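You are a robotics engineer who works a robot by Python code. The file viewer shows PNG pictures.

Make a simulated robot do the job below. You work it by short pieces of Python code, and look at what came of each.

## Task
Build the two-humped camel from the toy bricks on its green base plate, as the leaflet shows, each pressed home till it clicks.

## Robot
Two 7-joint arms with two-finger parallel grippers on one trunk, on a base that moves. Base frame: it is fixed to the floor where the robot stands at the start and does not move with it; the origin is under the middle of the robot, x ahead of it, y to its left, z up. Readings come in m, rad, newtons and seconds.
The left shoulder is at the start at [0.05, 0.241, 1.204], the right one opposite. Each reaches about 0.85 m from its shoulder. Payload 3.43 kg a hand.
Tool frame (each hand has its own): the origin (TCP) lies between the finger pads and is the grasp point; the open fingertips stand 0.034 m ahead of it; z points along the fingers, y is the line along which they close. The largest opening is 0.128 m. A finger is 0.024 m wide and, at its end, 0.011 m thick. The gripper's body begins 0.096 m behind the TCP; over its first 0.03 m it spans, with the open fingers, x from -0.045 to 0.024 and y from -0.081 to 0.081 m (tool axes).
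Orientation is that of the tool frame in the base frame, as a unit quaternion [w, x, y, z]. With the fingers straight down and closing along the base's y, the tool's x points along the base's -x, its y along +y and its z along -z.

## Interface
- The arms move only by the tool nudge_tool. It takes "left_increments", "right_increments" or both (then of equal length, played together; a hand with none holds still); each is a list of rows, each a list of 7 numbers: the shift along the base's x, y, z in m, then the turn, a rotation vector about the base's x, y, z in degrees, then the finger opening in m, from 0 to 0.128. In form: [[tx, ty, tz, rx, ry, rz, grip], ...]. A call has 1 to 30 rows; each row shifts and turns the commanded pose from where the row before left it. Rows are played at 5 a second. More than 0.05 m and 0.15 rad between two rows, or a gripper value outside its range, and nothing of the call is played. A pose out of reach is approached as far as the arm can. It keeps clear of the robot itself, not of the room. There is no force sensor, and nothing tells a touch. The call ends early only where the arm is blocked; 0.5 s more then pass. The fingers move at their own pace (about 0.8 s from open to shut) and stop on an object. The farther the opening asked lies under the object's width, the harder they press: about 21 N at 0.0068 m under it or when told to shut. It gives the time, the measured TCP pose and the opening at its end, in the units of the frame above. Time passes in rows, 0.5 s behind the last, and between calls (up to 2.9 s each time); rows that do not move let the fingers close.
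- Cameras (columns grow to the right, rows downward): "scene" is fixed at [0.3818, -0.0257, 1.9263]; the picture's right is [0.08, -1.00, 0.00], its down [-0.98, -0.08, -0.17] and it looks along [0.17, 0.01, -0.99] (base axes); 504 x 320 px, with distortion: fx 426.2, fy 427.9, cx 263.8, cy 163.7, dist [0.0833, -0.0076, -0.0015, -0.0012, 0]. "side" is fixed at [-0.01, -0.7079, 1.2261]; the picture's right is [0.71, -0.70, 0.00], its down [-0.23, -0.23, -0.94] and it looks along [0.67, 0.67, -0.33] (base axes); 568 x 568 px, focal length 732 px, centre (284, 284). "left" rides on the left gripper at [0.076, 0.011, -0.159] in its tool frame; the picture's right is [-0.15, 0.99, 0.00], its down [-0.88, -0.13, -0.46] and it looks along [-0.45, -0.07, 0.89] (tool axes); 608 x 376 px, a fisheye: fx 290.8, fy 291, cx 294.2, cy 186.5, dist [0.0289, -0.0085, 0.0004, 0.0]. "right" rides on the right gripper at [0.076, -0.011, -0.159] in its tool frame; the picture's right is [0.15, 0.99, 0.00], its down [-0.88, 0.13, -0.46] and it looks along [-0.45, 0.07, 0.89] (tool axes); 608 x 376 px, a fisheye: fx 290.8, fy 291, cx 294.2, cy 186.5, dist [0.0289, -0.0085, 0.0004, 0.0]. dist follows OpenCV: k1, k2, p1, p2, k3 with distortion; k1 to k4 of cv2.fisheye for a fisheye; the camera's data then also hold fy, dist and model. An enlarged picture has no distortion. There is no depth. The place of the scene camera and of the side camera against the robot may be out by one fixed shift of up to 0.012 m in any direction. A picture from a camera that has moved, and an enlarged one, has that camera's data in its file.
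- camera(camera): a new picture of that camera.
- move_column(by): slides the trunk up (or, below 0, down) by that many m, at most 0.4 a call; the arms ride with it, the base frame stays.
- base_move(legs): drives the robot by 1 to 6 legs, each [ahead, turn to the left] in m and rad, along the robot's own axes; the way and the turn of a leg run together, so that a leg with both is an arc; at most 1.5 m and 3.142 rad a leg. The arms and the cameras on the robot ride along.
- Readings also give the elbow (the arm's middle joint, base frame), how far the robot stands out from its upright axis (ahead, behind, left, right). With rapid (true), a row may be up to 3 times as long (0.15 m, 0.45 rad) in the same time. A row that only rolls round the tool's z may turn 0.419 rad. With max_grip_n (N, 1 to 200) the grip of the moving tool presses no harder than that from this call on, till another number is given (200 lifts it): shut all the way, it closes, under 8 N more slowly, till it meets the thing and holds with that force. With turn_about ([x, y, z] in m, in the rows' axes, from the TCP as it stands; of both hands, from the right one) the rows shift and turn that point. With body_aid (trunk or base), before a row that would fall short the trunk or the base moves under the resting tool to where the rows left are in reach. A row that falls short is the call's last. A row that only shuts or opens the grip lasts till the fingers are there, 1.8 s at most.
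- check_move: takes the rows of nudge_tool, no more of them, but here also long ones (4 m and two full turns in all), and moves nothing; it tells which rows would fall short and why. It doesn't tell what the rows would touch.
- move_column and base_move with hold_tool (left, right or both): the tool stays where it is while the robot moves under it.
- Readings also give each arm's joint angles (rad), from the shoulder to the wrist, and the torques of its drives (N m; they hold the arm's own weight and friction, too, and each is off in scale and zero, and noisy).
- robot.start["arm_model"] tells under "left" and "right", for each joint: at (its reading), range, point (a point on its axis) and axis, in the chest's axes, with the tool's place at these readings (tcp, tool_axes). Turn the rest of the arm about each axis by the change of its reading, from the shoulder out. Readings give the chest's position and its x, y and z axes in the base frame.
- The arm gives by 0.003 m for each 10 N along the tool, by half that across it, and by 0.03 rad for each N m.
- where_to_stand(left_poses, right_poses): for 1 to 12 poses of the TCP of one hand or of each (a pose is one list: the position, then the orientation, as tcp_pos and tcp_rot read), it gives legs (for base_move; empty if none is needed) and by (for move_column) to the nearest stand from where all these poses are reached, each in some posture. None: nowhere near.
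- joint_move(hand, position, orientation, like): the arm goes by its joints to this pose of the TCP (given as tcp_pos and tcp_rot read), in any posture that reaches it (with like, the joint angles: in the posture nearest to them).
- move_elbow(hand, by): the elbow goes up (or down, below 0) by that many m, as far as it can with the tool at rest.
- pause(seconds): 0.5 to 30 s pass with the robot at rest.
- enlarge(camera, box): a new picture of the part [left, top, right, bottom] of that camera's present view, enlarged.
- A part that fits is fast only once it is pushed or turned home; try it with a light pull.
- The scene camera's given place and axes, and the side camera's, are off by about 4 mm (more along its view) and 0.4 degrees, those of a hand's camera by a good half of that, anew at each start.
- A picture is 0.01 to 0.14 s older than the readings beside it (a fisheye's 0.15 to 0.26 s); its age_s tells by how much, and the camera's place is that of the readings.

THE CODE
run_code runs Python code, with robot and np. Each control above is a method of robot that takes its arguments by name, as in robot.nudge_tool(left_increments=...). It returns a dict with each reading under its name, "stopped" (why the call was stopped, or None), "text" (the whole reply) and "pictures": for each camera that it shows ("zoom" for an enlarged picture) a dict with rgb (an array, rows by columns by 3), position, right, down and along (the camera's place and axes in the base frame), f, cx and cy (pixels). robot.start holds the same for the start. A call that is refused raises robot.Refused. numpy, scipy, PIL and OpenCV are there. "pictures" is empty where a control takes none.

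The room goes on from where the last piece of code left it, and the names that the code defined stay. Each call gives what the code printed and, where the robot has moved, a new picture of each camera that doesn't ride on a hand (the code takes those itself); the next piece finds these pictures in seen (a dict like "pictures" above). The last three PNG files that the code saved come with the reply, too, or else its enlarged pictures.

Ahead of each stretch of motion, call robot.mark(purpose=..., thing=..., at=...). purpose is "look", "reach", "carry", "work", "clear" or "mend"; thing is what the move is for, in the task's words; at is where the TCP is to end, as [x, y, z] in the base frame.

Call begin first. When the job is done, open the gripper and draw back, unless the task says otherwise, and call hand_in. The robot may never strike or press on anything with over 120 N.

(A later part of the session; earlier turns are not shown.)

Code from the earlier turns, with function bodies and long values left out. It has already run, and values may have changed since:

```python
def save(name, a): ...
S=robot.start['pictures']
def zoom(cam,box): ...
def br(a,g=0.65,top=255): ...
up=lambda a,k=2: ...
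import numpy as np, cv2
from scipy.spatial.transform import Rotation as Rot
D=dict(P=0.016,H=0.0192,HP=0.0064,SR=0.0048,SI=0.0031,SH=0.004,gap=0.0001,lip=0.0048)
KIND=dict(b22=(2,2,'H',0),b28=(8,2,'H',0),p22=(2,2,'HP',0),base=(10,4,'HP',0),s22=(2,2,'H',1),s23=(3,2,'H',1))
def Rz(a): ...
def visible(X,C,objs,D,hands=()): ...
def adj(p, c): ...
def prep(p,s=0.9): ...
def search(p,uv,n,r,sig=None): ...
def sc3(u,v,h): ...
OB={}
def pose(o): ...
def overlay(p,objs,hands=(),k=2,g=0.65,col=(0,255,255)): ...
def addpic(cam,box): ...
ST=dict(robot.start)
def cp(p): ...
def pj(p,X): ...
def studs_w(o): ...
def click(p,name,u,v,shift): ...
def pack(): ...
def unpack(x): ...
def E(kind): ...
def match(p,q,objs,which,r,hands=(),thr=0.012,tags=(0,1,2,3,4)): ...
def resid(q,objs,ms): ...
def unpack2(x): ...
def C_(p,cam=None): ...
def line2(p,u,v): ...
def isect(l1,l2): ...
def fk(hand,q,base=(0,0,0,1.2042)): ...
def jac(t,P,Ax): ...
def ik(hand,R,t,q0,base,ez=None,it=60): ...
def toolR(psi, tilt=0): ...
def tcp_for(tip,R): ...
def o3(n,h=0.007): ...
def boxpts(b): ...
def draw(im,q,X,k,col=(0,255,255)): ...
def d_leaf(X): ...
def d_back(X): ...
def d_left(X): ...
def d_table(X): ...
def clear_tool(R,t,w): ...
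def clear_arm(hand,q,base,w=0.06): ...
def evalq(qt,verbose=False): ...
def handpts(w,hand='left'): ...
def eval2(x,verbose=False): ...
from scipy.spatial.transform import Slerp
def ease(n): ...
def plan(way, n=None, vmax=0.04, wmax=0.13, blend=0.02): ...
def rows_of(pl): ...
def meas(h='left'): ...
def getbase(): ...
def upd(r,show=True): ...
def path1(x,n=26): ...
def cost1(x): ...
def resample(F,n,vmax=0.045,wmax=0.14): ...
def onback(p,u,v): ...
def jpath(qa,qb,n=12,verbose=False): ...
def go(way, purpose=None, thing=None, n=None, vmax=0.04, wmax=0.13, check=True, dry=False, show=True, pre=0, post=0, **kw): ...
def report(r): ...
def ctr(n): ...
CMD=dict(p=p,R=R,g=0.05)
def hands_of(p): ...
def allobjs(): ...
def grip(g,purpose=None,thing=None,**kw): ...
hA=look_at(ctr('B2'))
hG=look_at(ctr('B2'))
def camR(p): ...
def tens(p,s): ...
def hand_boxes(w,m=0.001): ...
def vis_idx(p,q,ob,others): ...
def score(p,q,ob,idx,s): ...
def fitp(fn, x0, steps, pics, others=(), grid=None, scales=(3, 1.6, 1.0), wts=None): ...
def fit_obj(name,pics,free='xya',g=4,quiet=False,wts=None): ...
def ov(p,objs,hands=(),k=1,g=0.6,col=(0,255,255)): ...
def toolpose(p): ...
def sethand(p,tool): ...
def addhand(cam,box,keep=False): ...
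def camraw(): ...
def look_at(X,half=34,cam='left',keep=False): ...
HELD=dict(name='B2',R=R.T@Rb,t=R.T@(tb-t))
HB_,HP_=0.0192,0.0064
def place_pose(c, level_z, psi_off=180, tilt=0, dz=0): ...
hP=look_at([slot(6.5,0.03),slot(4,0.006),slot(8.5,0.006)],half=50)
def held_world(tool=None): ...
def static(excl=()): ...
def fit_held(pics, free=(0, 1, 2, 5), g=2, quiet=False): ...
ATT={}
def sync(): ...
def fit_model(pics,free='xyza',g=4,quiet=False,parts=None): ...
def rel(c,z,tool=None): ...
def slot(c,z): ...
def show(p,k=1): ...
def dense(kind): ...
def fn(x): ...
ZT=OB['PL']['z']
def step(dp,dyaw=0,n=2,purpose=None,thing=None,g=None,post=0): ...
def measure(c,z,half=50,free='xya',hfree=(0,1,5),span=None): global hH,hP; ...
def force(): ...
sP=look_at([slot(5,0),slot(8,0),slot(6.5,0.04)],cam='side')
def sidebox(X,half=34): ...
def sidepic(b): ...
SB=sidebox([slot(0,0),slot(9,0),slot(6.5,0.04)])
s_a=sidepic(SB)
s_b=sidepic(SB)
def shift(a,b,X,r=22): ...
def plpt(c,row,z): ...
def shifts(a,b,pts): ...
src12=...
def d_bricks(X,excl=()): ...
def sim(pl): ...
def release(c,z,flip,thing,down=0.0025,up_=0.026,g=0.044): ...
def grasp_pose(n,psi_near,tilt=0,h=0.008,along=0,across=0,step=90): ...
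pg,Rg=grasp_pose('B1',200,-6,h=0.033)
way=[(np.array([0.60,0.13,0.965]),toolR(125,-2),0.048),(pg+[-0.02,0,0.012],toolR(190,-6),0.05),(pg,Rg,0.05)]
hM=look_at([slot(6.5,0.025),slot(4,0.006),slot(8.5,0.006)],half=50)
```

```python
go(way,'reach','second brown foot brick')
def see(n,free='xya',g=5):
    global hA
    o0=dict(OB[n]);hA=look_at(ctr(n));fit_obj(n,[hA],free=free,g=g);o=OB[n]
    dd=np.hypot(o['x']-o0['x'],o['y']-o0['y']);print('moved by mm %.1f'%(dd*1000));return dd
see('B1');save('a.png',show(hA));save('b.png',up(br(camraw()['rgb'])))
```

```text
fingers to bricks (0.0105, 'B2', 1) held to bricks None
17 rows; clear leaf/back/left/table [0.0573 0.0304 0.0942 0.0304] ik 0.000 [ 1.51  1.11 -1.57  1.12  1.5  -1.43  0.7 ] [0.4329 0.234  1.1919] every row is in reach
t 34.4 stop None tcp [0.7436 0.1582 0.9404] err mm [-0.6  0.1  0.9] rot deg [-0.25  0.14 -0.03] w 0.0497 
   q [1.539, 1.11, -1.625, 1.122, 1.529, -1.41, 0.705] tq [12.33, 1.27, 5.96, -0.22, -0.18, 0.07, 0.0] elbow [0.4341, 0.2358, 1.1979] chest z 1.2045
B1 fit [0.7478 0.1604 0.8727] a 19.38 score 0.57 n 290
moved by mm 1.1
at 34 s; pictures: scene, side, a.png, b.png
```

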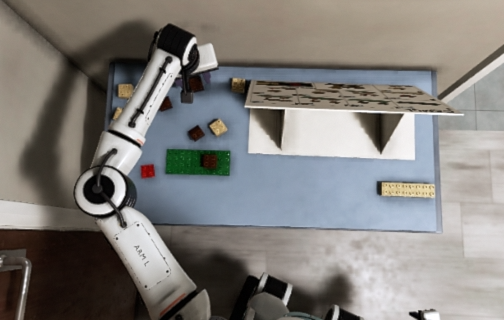

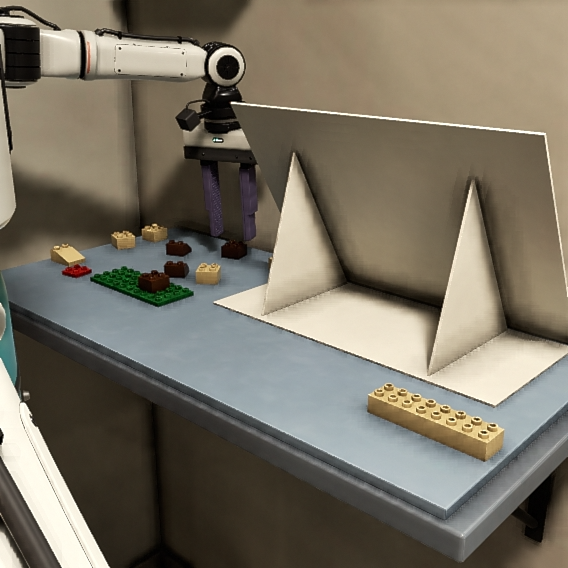

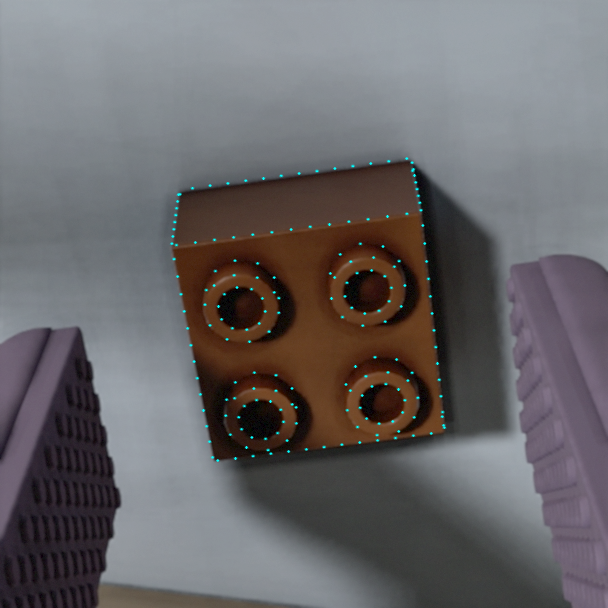

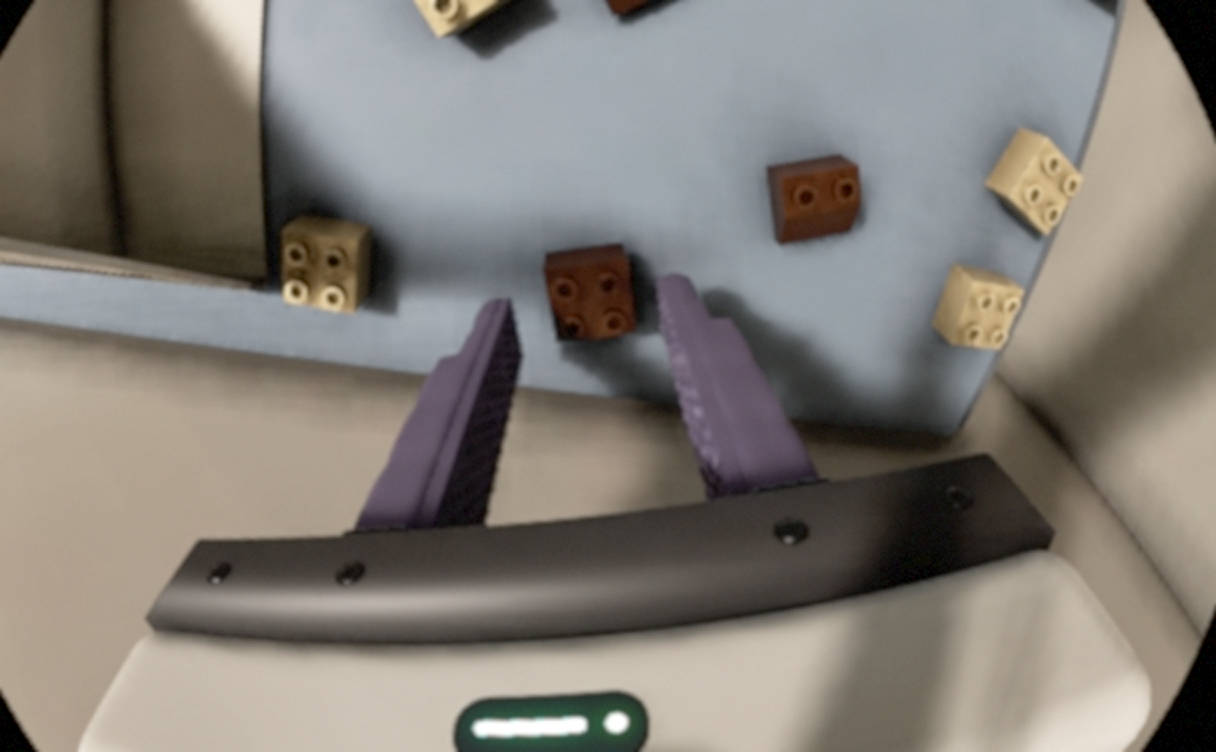

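```python
hT4=look_at([ctr('T4'),np.array([0.775,0.021,ZT]),np.array([0.72,0.02,ZT])],half=40);fit_obj('T4',[hT4])
save('b.png',show(hT4,2))
def take(n,psi,tilt=0,h=0.008,along=0,across=0,g=0.046,thing='',step=90,n_rows=3):
    global hG
    pg,Rg=grasp_pose(n,psi,tilt,h,along,across,step)
    pl=plan([(CMD['p'],CMD['R'],CMD['g']),(pg,Rg,g)],n=n_rows);pl[0][1:,:2]=pg[:2];rows=rows_of(pl)
    print('clear',sim(pl)[0])
    robot.mark(purpose='reach',thing=thing,at=[float(v) for v in pg])
    r=upd(robot.nudge_tool(left_increments=rows+[[0.]*6+[g],[0.]*7]),show=False);CMD.update(p=pg,R=Rg,g=0.);report(r)
    hG=look_at(ctr(n));t,R,w=meas();t=(t+2*CMD['p'])/3;R=CMD['R'];sethand(hG,(R,t,w))
    OB[n]['z']=ZT;fit_obj(n,[hG]);k,Rb,tb=pose(OB[n]);HELD.update(name=n,R=R.T@Rb,t=R.T@(tb-t));OB[n]['held']=True;print('held t',HELD['t']*1000)
take('B1',200,-6,thing='second brown foot brick');save('a.png',show(hG))
```

```text
T4 fit [0.7536 0.0533 0.8727] a -1.09 score 0.63 n 309
fingers to bricks (0.0069, 'B1', 3) held to bricks None
clear [0.0724 0.0301 0.1742 0.0054]
t 36.4 stop None tcp [0.7444 0.1597 0.9159] err mm [-0.   0.5  1.4] rot deg [-0.23  0.15 -0.14] w 0.0309 
   q [1.485, 1.101, -1.623, 1.1, 1.532, -1.358, 0.686] tq [13.5, 1.43, 5.87, -0.16, -0.03, 0.02, 0.05] elbow [0.4339, 0.2343, 1.193] chest z 1.2045
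B1 fit [0.7473 0.1605 0.8727] a 19.06 score 0.41 n 267
held t [ 1.3361  0.1152 42.3716]
at 36 s; pictures: scene, side, b.png, a.png
```

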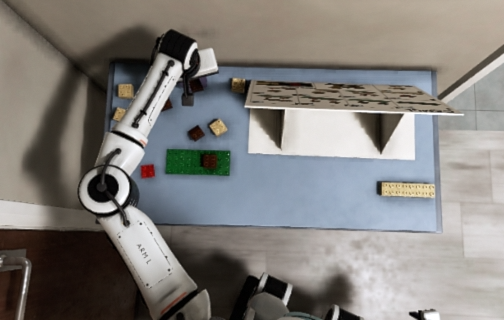

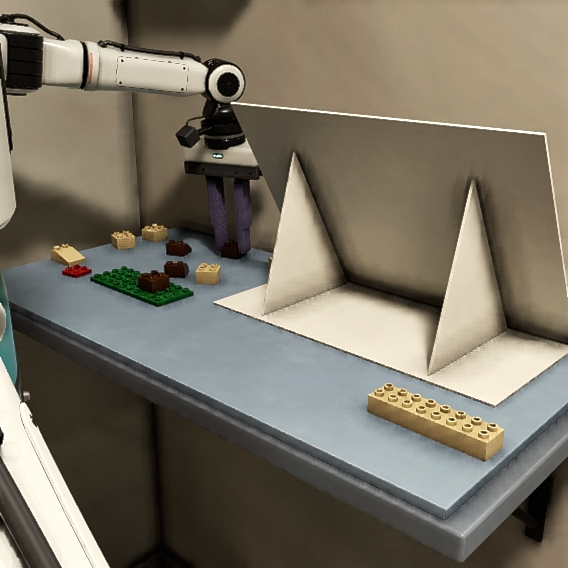

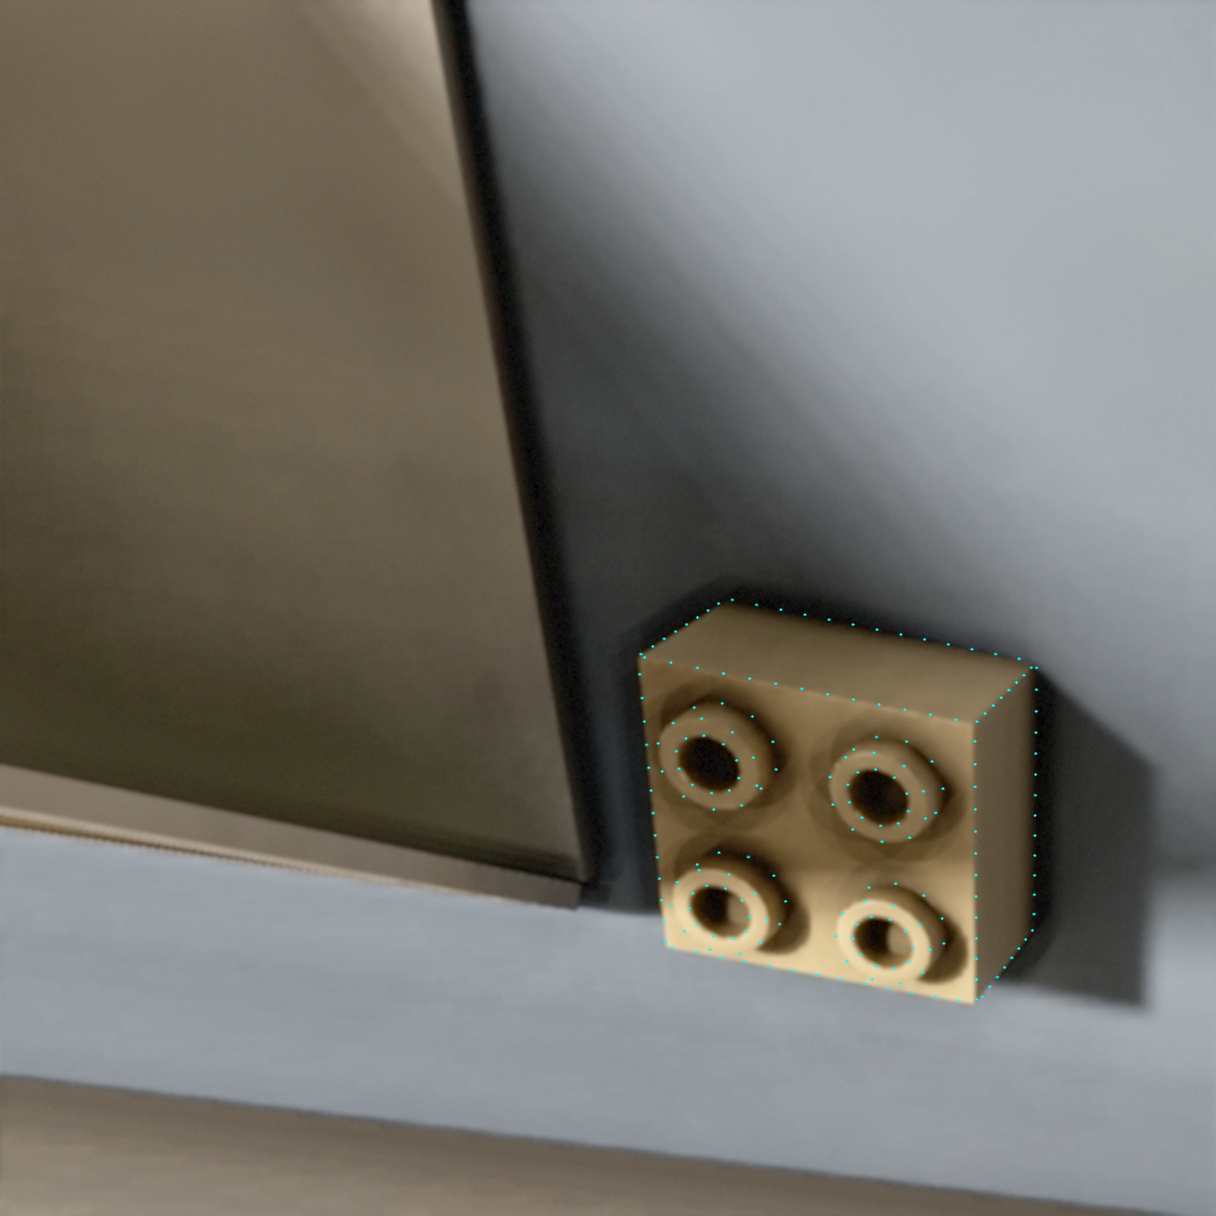

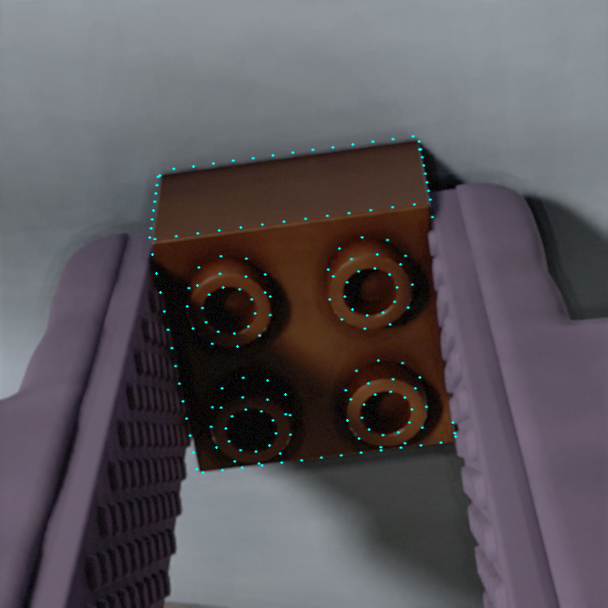

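```python
def place_pose(c,z,dz=0.008,psi_near=92.6):
    # tool pose that sets the held brick square to the plate, its underside centre dz over column c
    best=None
    for k in range(4):
        Rt=Rz(OB['PL']['a']+k*np.pi/2)@HELD['R'].T;e=abs((np.degrees(np.arctan2(Rt[1,0],Rt[0,0]))-psi_near+180)%360-180)
        if best is None or e<best[0]: best=(e,Rt)
    Rt=best[1];return slot(c,z+dz)-Rt@HELD['t'],Rt
fit_held([hG],free=(0,1,2,5),g=1)
def mid(Ra,Rb,s): return Slerp([0,1],Rot.from_matrix([Ra,Rb]))(s).as_matrix()
pt,Rt=place_pose(1.5,HP_)
go([(CMD['p']+[-0.012,0,0.036],mid(CMD['R'],Rt,0.04),0),(np.array([0.60,0.19,0.962]),mid(CMD['R'],Rt,0.75),0),(pt+[0.004,0,0.016],Rt,0),(pt,Rt,0)],'carry','second brown foot brick onto the base plate',post=1)
d,yaw=measure(1.5,HP_,free='xyza',hfree=(0,1,2,5))
SB=sidebox([slot(-0.5,0),slot(9,0),slot(1.5,0.05)]);s_a=sidepic(SB)
save('a.png',np.hstack([show(hP)[:568],show(s_a)]))
```

```text
held t [ 0.4   0.06 44.6 ] change [-0.94 -0.06  2.23  3.51] score 0.46 n 256
fingers to bricks (0.0129, 'PL', 18) held to bricks (0.0035, 'PL', 18)
19 rows; clear leaf/back/left/table [0.0724 0.0302 0.0779 0.0054] ik 0.000 [ 1.52  1.73 -1.65  1.87  1.63 -1.39 -1.05] [0.2711 0.3341 1.2045] every row is in reach
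t 40.4 stop None tcp [0.5459 0.1913 0.932 ] err mm [-0.1  0.7  0.5] rot deg [0.16 0.01 0.19] w 0.0309 
   q [1.419, 1.737, -1.55, 1.873, 1.648, -1.389, -1.044] tq [5.04, 2.42, 6.29, 0.02, 0.22, 0.05, -0.04] elbow [0.2705, 0.3354, 1.2062] chest z 1.2018
held t [ 0.24  0.06 44.58] change [-0.16 -0.   -0.02  2.9 ] score 0.57 n 262
model [0.5488 0.1394 0.8696] a -87.18 score 0.54 n 624
brick - slot mm [-0.2  -0.31 11.6 ] yaw 0.07 up [-0.0001 -0.0028]
at 40 s; pictures: scene, side, a.png
```

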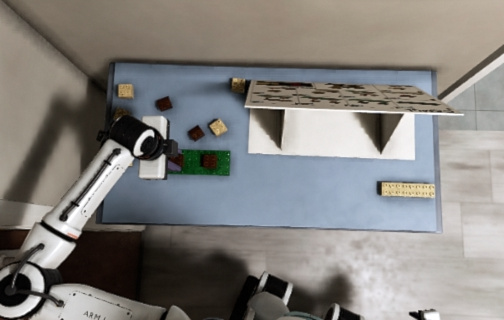

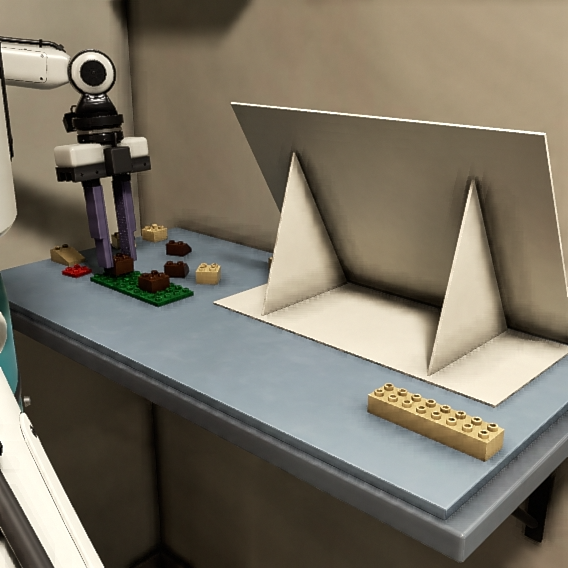

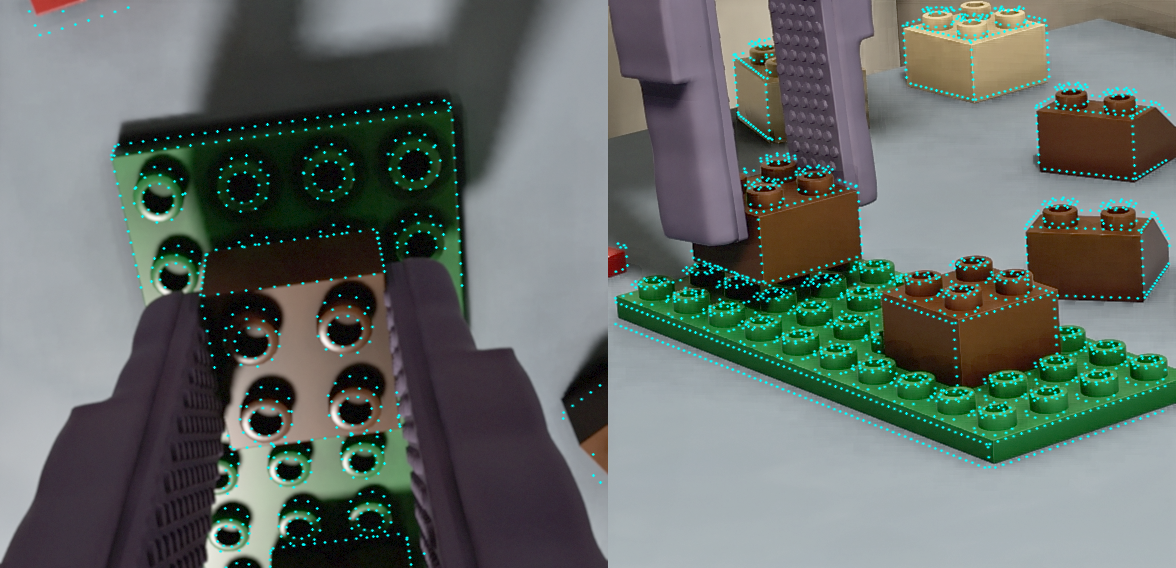

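```python
src13=r'''
import copy
def side_offset(c,z):
    global sP
    sP=sidepic(sidebox([slot(max(c-3,-0.5),max(z-0.04,0)),slot(min(c+3,9.5),max(z-0.04,0)),slot(c,z+0.04)]))
    nm=['PL']+list(ATT);mod=[pose(OB[n]) for n in nm];hw=held_world(sP['tool']);q=cp(sP)
    u=hw[2]-q['position'];u/=np.linalg.norm(u);e1=np.cross(u,[0,0,1]);e1/=np.linalg.norm(e1);e2=np.cross(e1,u);Eb=np.array([e1,e2])
    xm,s1,n1=fitp(lambda x:[(k,R,t+x@Eb) for k,R,t in mod],[0,0],[5e-4]*2,[sP],static(nm)+[hw],[7,7],scales=(1.6,1.0))
    mod2=[(k,R,t+xm@Eb) for k,R,t in mod]
    xh,s2,n2=fitp(lambda x:[(hw[0],hw[1],hw[2]+x@Eb)],xm,[5e-4]*2,[sP],static(nm)+mod2,[6,6],scales=(1.6,1.0))
    sP['fit']=mod2+[(hw[0],hw[1],hw[2]+xh@Eb)]
    return hw[2]-slot(c,z)+(xh-xm)@Eb,u,(round(s1,2),round(s2,2))
def measure2(c,z,hfree=(0,1,2,5),span=None,half=50):
    dh,yaw=measure(c,z,half=half,free='xyza',hfree=hfree,span=span)
    ds,us,sc_=side_offset(c,z);uh=held_world()[2]-cp(hP)['position'];uh/=np.linalg.norm(uh)
    Wh=(np.eye(3)-np.outer(uh,uh))/0.15**2+np.outer(uh,uh)/1.2**2;Ws=(np.eye(3)-np.outer(us,us))/0.25**2
    d=np.linalg.solve(Wh+Ws,Wh@dh+Ws@ds);rs=(ds-d)-us*(us@(ds-d))
    print('==> offset mm',np.round(d*1000,2),'yaw %.2f'%yaw,'side resid',np.round(rs*1000,2),sc_);return d,yaw
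def pic2(name='a.png'): save(name,np.hstack([show(hP)[:568],ov(sP,sP['fit'])]))
'''
exec(src13)
d,yaw=measure2(1.5,HP_);pic2()
```

```text
held t [ 0.26  0.07 44.65] change [ 0.02  0.01  0.08 -3.38] score 0.56 n 260
model [0.5488 0.1393 0.8694] a -87.17 score 0.53 n 588
brick - slot mm [-0.2  -0.24 11.71] yaw 0.25 up [ 0.0002 -0.0028]
==> offset mm [-0.64 -0.82 10.02] yaw 0.25 side resid [-1.1   0.55 -0.33] (np.float64(0.66), np.float64(0.63))
at 40 s; pictures: a.png
```

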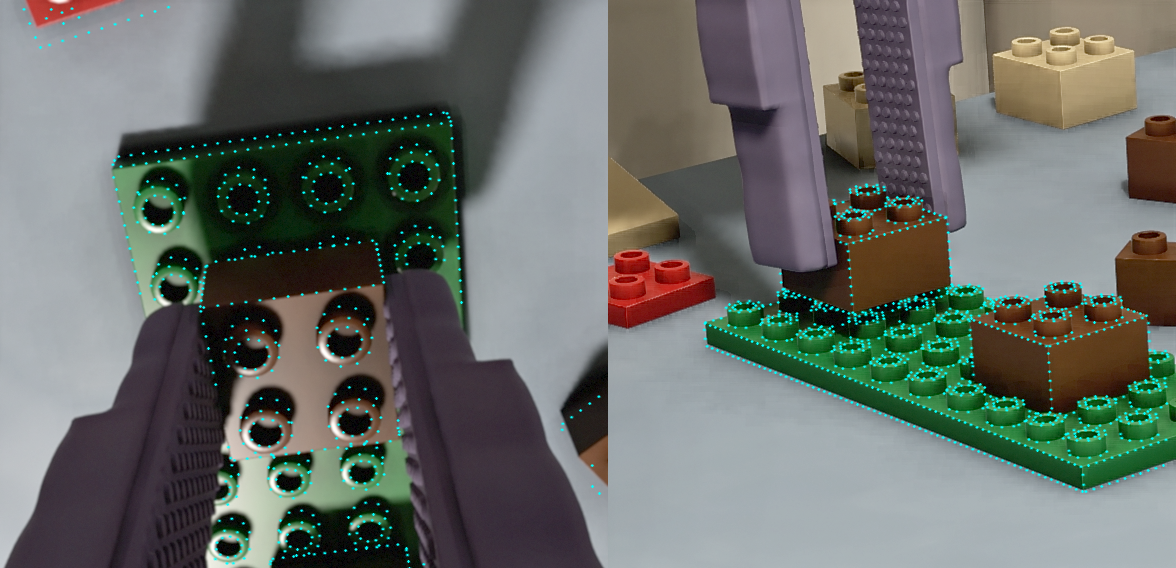

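```python
def side_offset(c,z):
    global sP
    sP=sidepic(sidebox([slot(max(c-3,-0.5),max(z-0.04,0)),slot(min(c+3,9.5),max(z-0.04,0)),slot(c,z+0.04)]))
    nm=['PL']+list(ATT);mod=[pose(OB[n]) for n in nm];hw=held_world(sP['tool']);q=cp(sP);c0=slot(c,z)
    u=hw[2]-q['position'];u/=np.linalg.norm(u);e1=np.cross(u,[0,0,1]);e1/=np.linalg.norm(e1);e2=np.cross(e1,u);Eb=np.array([e1,e2,u])
    xm,s1,n1=fitp(lambda x:[(k,R,t+x@Eb[:2]) for k,R,t in mod],[0,0],[5e-4]*2,[sP],static(nm)+[hw],[7,7],scales=(1.6,))
    fm=lambda x:[(k,Rz(x[3])@R,c0+Rz(x[3])@(t-c0)+x[:3]@Eb) for k,R,t in mod]
    xm,s1,n1=fitp(fm,np.r_[xm,0,0],[4e-4,4e-4,4e-3,0.005],[sP],static(nm)+[hw],None,scales=(1.3,0.9,0.9));mod2=fm(xm)
    xh,s2,n2=fitp(lambda x:[(hw[0],Rz(xm[3])@hw[1],hw[2]+np.r_[x,xm[2]]@Eb)],xm[:2],[5e-4]*2,[sP],static(nm)+mod2,[6,6],scales=(1.6,0.9))
    sP['fit']=mod2+[(hw[0],Rz(xm[3])@hw[1],hw[2]+np.r_[xh,xm[2]]@Eb)]
    return hw[2]-c0+(xh-xm[:2])@Eb[:2],u,np.round(np.r_[s1,s2,xm*1000],2)
d,yaw=measure2(1.5,HP_);save('a.png',show(hP,2));save('b.png',ov(sP,sP['fit'],k=2))
```

```text
held t [ 0.27  0.07 44.62] change [ 0.01  0.   -0.04 -0.15] score 0.58 n 260
model [0.5487 0.1393 0.8695] a -87.21 score 0.53 n 588
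brick - slot mm [-0.19 -0.22 11.72] yaw 0.30 up [ 0.0002 -0.0028]
==> offset mm [-0.65 -0.74 10.12] yaw 0.30 side resid [-1.2   0.6  -0.35] [ 0.66  0.63  1.48  0.8   2.75 -1.8 ]
at 40 s; pictures: a.png, b.png
```

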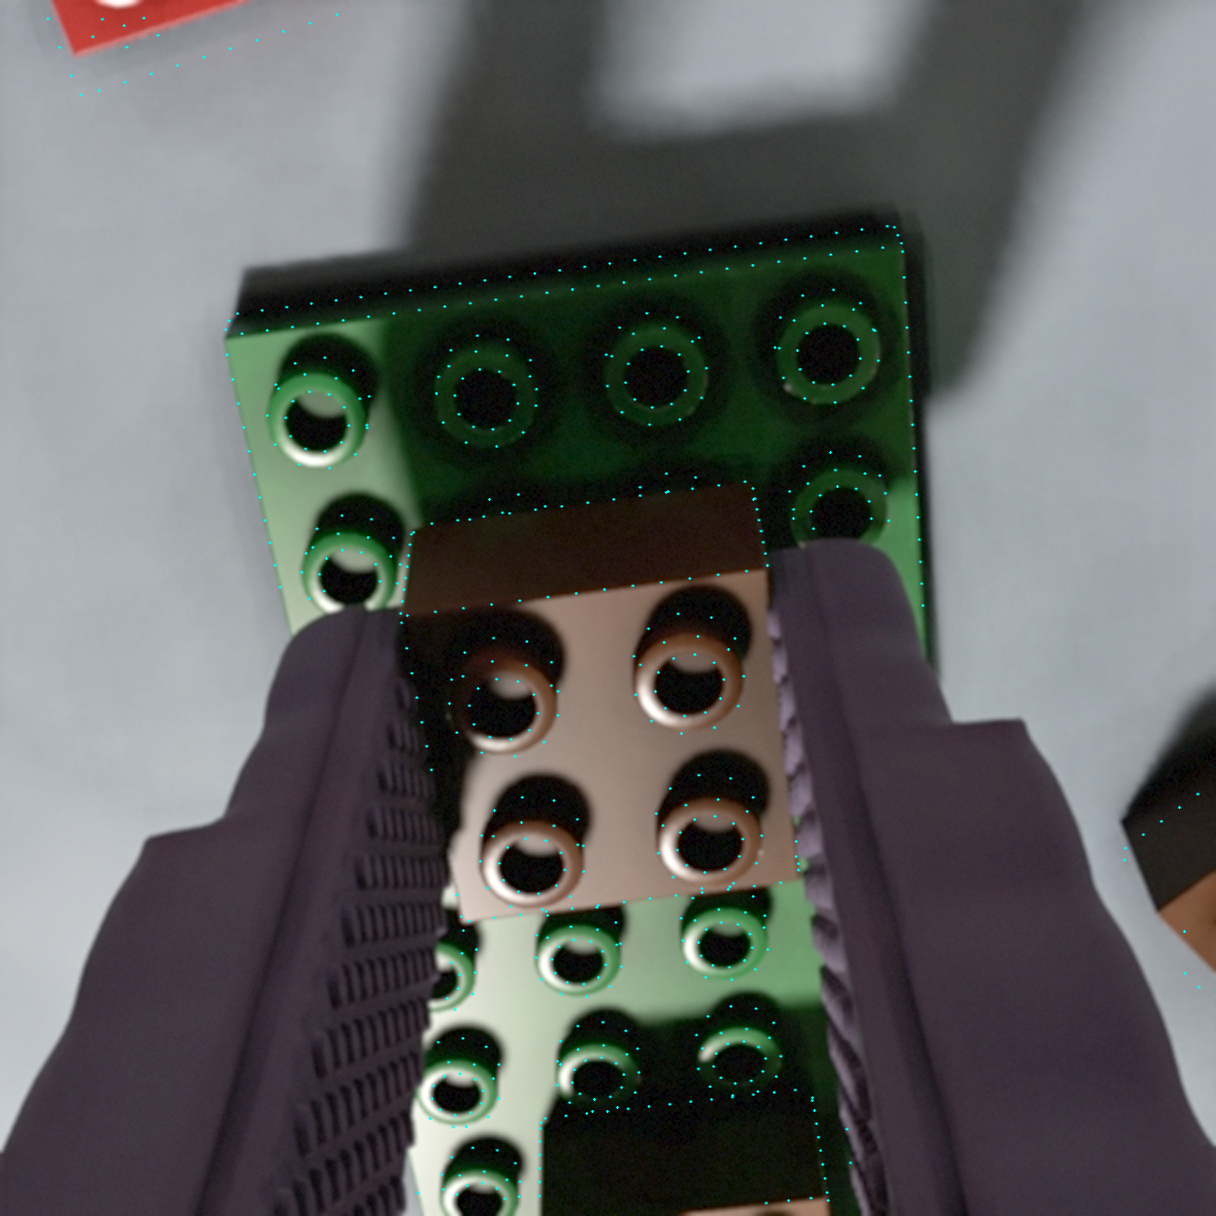

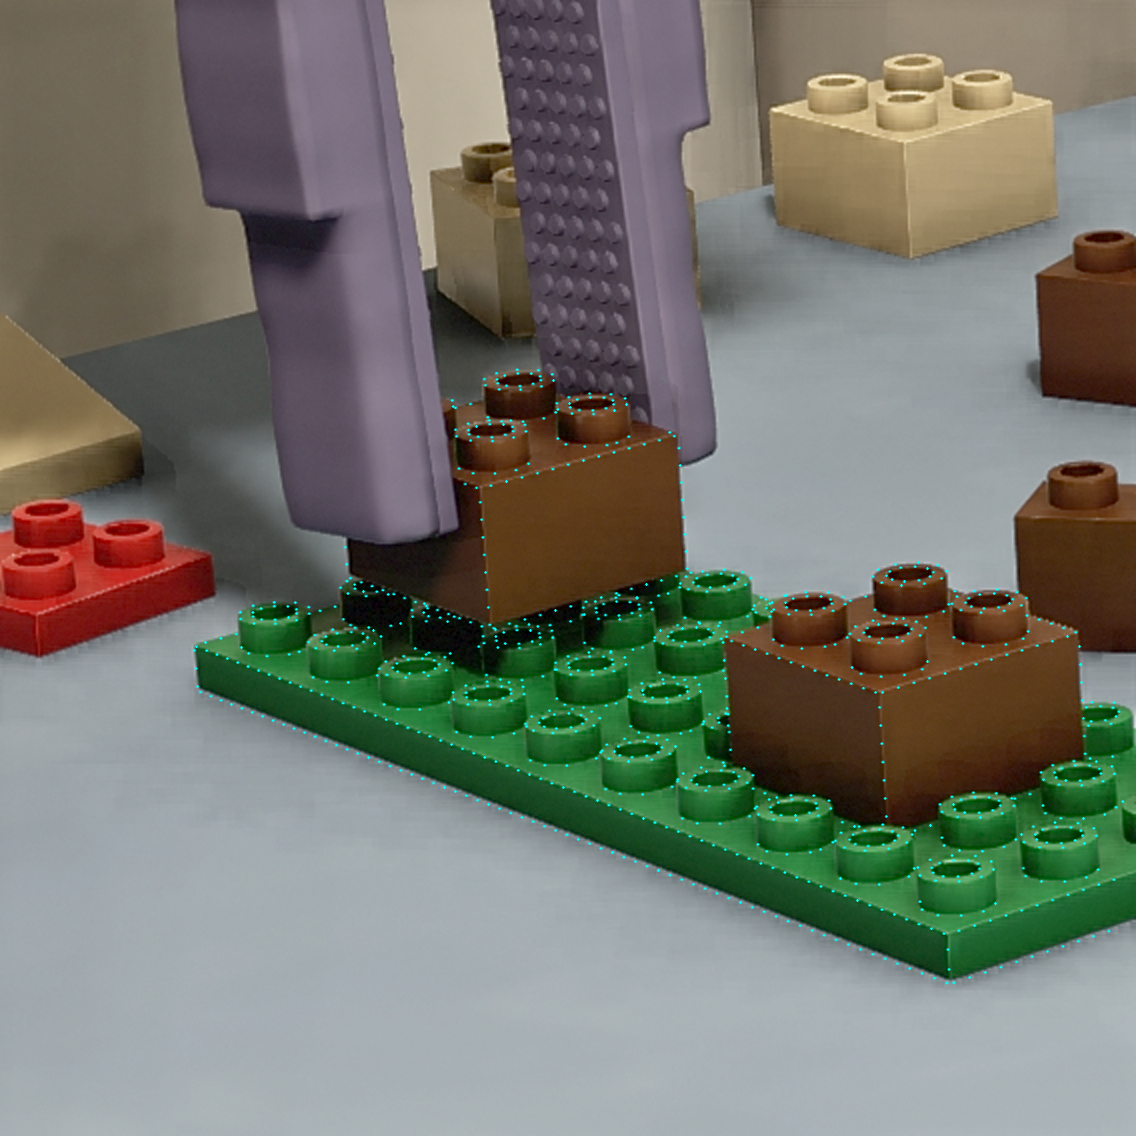

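```python
def wait(s=0.5): report(upd(robot.pause(seconds=s),show=False))
wait(0.5);d,yaw=measure2(1.5,HP_);pic2();print(hP['age_s'],sP['age_s'])
```

```text
t 40.9 stop None tcp [0.546  0.1915 0.9322] err mm [0.  0.9 0.7] rot deg [0.16 0.01 0.27] w 0.0309 
   q [1.419, 1.737, -1.55, 1.873, 1.648, -1.389, -1.044] tq [5.4, 1.34, 6.49, -0.42, 0.08, -0.03, 0.05] elbow [0.2705, 0.3354, 1.2062] chest z 1.2018
held t [ 0.51  0.07 44.07] change [ 0.24  0.   -0.55 -2.39] score 0.52 n 262
model [0.5505 0.1392 0.8726] a -87.06 score 0.52 n 566
brick - slot mm [-1.75  0.43  9.26] yaw 0.37 up [ 0.0005 -0.0027]
==> offset mm [-1.73  0.64  9.7 ] yaw 0.37 side resid [ 0.04 -0.01  0.03] [ 0.65  0.63 -0.03 -2.47  3.2  -4.13]
0.187 0.061
at 41 s; pictures: scene, side, a.png
```

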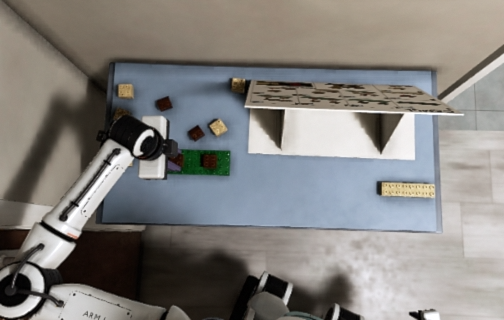

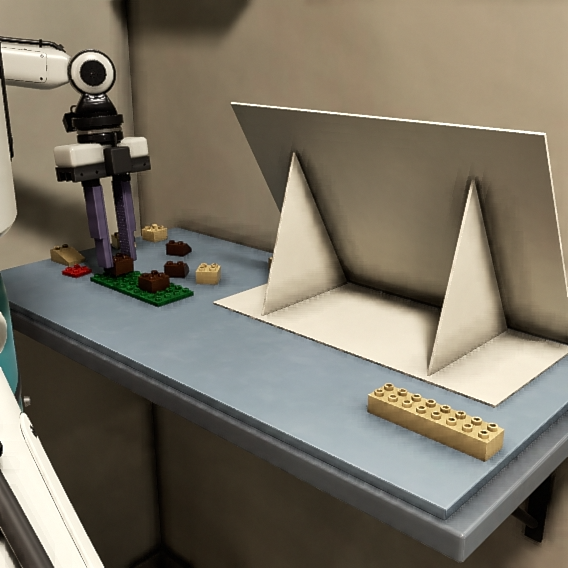

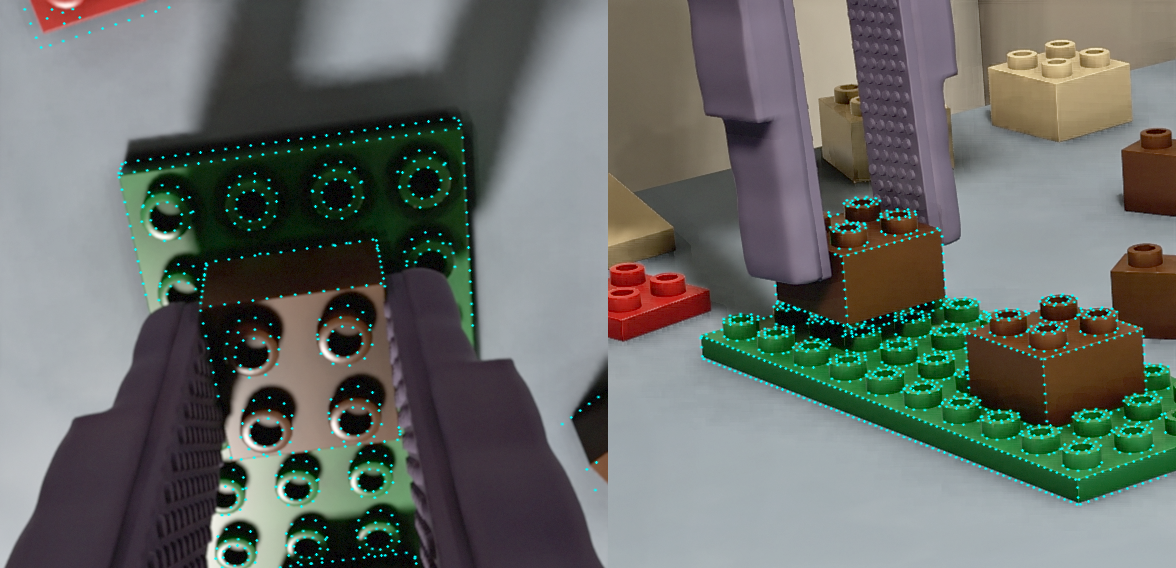

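```python
def rowsmove(steps,purpose,thing,post=2,**kw):
    rows=[]
    for s in steps:
        s=list(s)+[0]*(4-len(s));rows.append([float(s[0]),float(s[1]),float(s[2]),0.,0.,float(s[3]),CMD['g']]);CMD['p']=CMD['p']+np.array(s[:3],float);CMD['R']=Rz(np.radians(s[3]))@CMD['R']
    rows+=[[0.]*6+[CMD['g']]]*post
    robot.mark(purpose=purpose,thing=thing,at=[float(v) for v in CMD['p']]);report(upd(robot.nudge_tool(left_increments=rows,**kw),show=False))
def seat(d,yaw,thing,to=0.001):
    a=max(d[2]-0.0065,0)
    rowsmove([(-d[0],-d[1],-a*0.6,-yaw),(0,0,-a*0.4),(0,0,-(d[2]-a-to)/2),(0,0,-(d[2]-a-to)/2)],'work',thing)
seat(d,yaw,'set the second brown foot brick on its studs');d,yaw=measure2(1.5,HP_);pic2()
```

```text
t 42.1 stop None tcp [0.5473 0.1909 0.9252] err mm [-0.4  1.   2.4] rot deg [ 0.08 -0.1  -0.  ] w 0.0309 
   q [1.407, 1.728, -1.56, 1.864, 1.644, -1.367, -1.052] tq [3.7, 1.92, 5.1, 0.26, 0.04, 0.12, 0.03] elbow [0.273, 0.3318, 1.2088] chest z 1.2019
held t [ 0.52  0.07 44.02] change [ 0.01 -0.   -0.05  0.99] score 0.51 n 259
model [0.5501 0.1393 0.8724] a -87.25 score 0.52 n 549
brick - slot mm [-0.14 -0.31  2.53] yaw -0.14 up [-0.0016 -0.0014]
==> offset mm [-0.13 -0.02  3.12] yaw -0.14 side resid [-0.01  0.01  0.03] [ 0.67  0.6   0.04 -2.33  3.46 -0.68]
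at 42 s; pictures: scene, side, a.png
```

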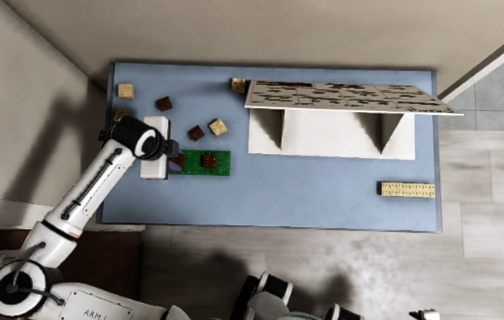

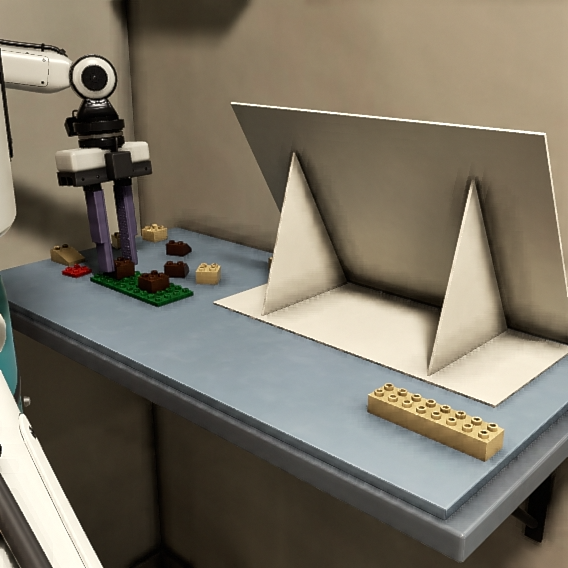

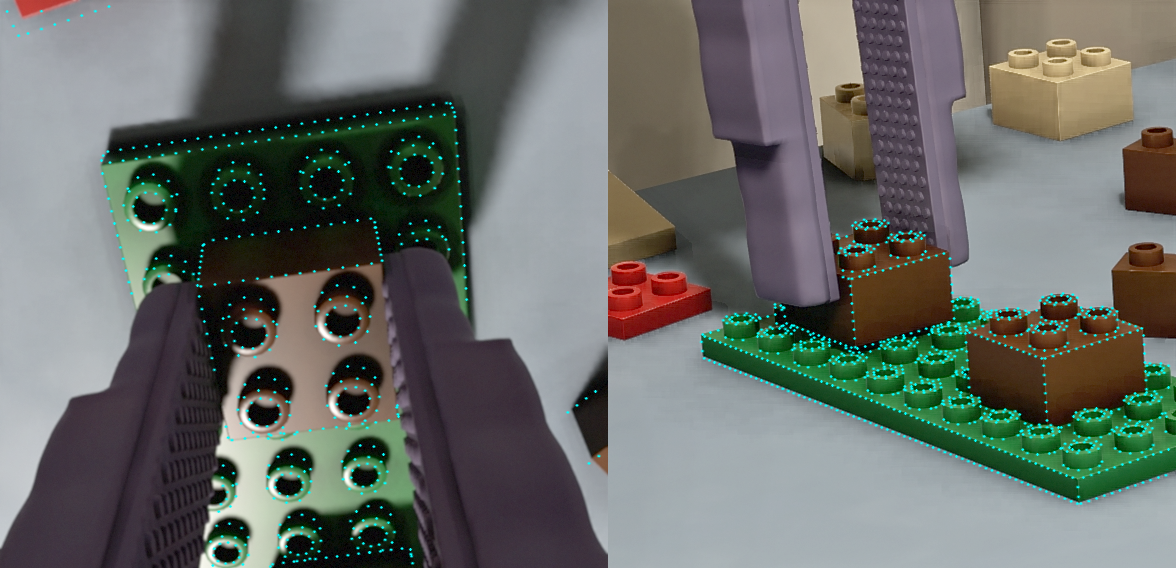

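```python
def press(c,z,thing,by=0.007,**kw):
    rowsmove([(0,0,-by*0.55),(0,0,-by*0.45)],'work',thing,post=2);return measure2(c,z,**kw)
def pull(c,z,thing,by=0.0085,pts=None):
    global s_a,s_b
    SB=sidebox([slot(-0.5,0),slot(9.5,0),slot(c,z+0.04)]);s_a=sidepic(SB)
    rowsmove([(0,0,by*0.6),(0,0,by*0.4)],'work',thing,post=1);s_b=sidepic(SB)
    shifts(s_a,s_b,pts or dict(plate_c9=plpt(9,0,0.008),plate_c0=plpt(0.5,0,0.008),plate_c4=plpt(4,0,0.008),brick=plpt(c+0.8,1.5,z+0.02)))
    save('b.png',np.hstack([br(s_a['rgb']),br(s_b['rgb'])]))
d,yaw=press(1.5,HP_,'press the second brown foot brick home');pic2()
if abs(d[2])<0.0006: pull(1.5,HP_,'light pull on the second brown foot brick')
```

```text
t 43.0 stop None tcp [0.5467 0.1901 0.9233] err mm [-1.   0.2  7.5] rot deg [-0.08 -0.11 -0.  ] w 0.0309 
   q [1.4, 1.726, -1.566, 1.861, 1.642, -1.354, -1.056] tq [1.97, 1.16, 3.4, 0.06, -0.17, 0.36, 0.04] elbow [0.273, 0.3318, 1.2088] chest z 1.2013
held t [ 0.48  0.04 44.07] change [-0.04 -0.03  0.05 -0.72] score 0.50 n 260
model [0.5495 0.1383 0.8736] a -87.24 score 0.53 n 535
brick - slot mm [-0.16 -0.38 -0.6 ] yaw -0.11 up [-0.0016  0.0014]
==> offset mm [-0.14 -0.06  0.04] yaw -0.11 side resid [0.01 0.   0.03] [ 0.68  0.63  0.09 -3.12  5.63 -0.61]
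t 44.0 stop None tcp [0.5475 0.1906 0.9257] err mm [-0.2  0.7  1.4] rot deg [ 0.08  0.06 -0.01] w 0.0309 
   q [1.401, 1.724, -1.555, 1.862, 1.644, -1.368, -1.052] tq [5.81, 1.39, 6.57, -0.21, 0.22, -0.07, 0.0] elbow [0.2764, 0.3343, 1.203] chest z 1.2015
plate_c9 right/up mm [0.25 2.53 0.95]
plate_c0 right/up mm [0.29 2.84 0.96]
plate_c4 right/up mm [0.25 2.7  0.95]
brick right/up mm [0.33 2.69 0.9 ]
at 44 s; pictures: scene, side, a.png, b.png
```

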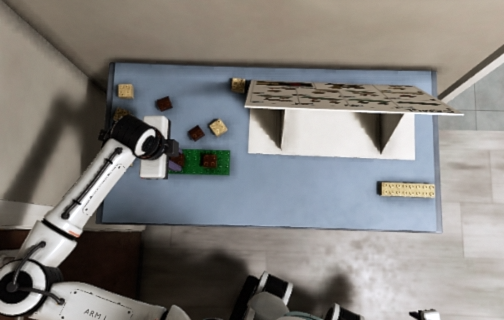

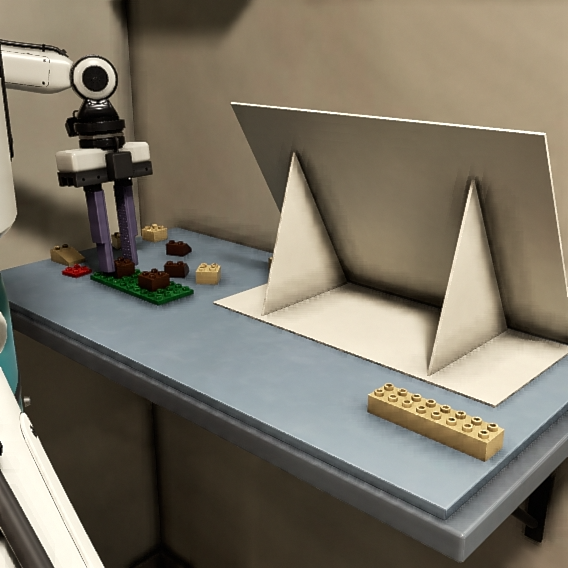

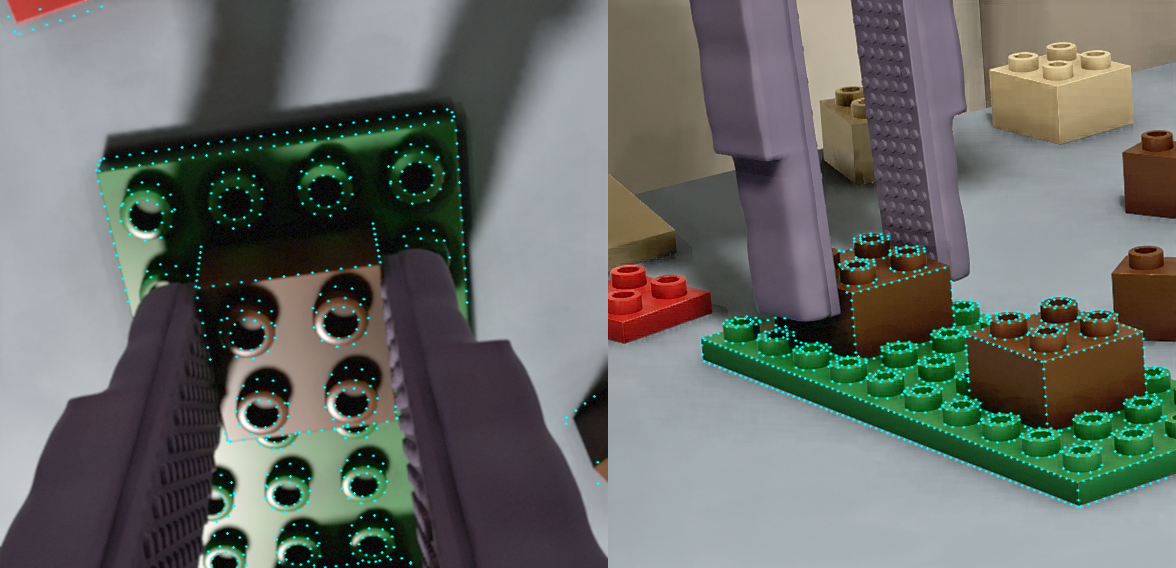

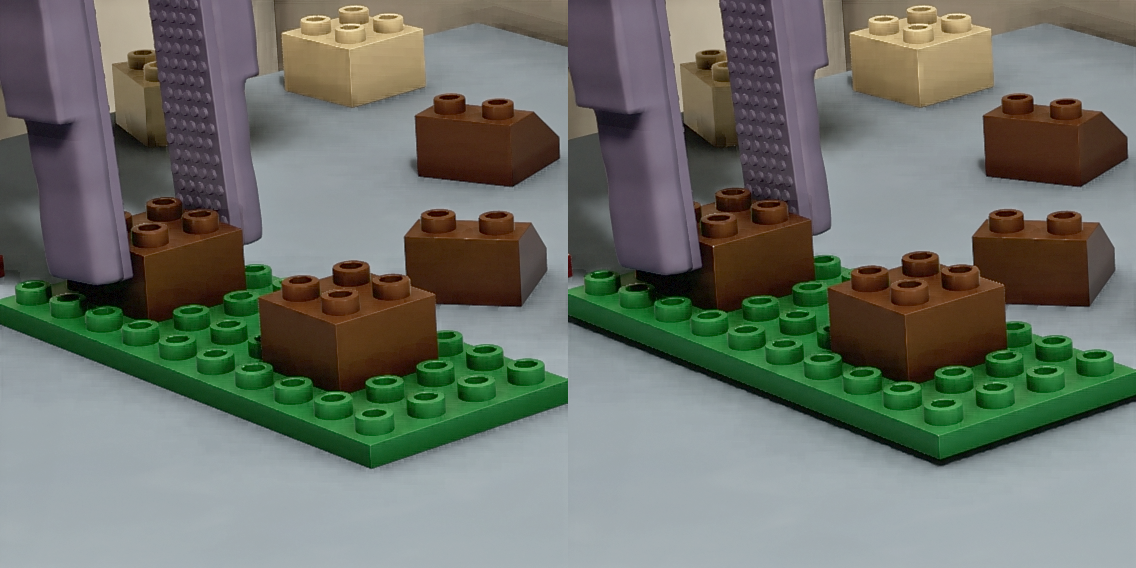

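```python
release(1.5,HP_,0,'second brown foot brick',down=0.003,up_=0.028);OB['PL'].update(x=0.5501,y=0.1391,z=ZT,a=np.radians(-87.2));sync()
pg,Rg=grasp_pose('T3',130,-3,h=0.033)
go([(np.array([0.595,0.145,0.957]),mid(CMD['R'],Rg,0.6),0.046),(pg,Rg,0.048)],'reach','tan brick for the front leg',post=2,vmax=0.03)
see('T3');save('a.png',show(hA))
```

```text
t 45.8 stop None tcp [0.5461 0.1903 0.9513] err mm [-1.6  0.4  2. ] rot deg [ 0.08 -0.1  -0.  ] w 0.0446 
   q [1.424, 1.738, -1.494, 1.876, 1.663, -1.447, -1.045] tq [4.82, 1.22, 6.02, -0.65, 0.17, -0.05, 0.05] elbow [0.2709, 0.3348, 1.2104] chest z 1.2015
fingers to bricks (0.0118, 'T3', 8) held to bricks None
10 rows; clear leaf/back/left/table [0.0383 0.1112 0.0781 0.0311] ik 0.000 [ 1.43  1.32 -1.48  1.67  1.54 -1.47 -0.17] [0.3858 0.2789 1.1897] every row is in reach
t 48.0 stop None tcp [0.638  0.0952 0.941 ] err mm [-0.   0.7  1.4] rot deg [-0.09  0.39  0.16] w 0.0477 
   q [1.396, 1.314, -1.44, 1.663, 1.538, -1.491, -0.173] tq [10.6, 2.44, 6.95, 0.22, -0.01, 0.12, -0.02] elbow [0.3859, 0.2791, 1.1859] chest z 1.2015
T3 fit [0.6403 0.0954 0.8727] a 40.51 score 0.60 n 290
moved by mm 2.5
at 48 s; pictures: scene, side, a.png
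```

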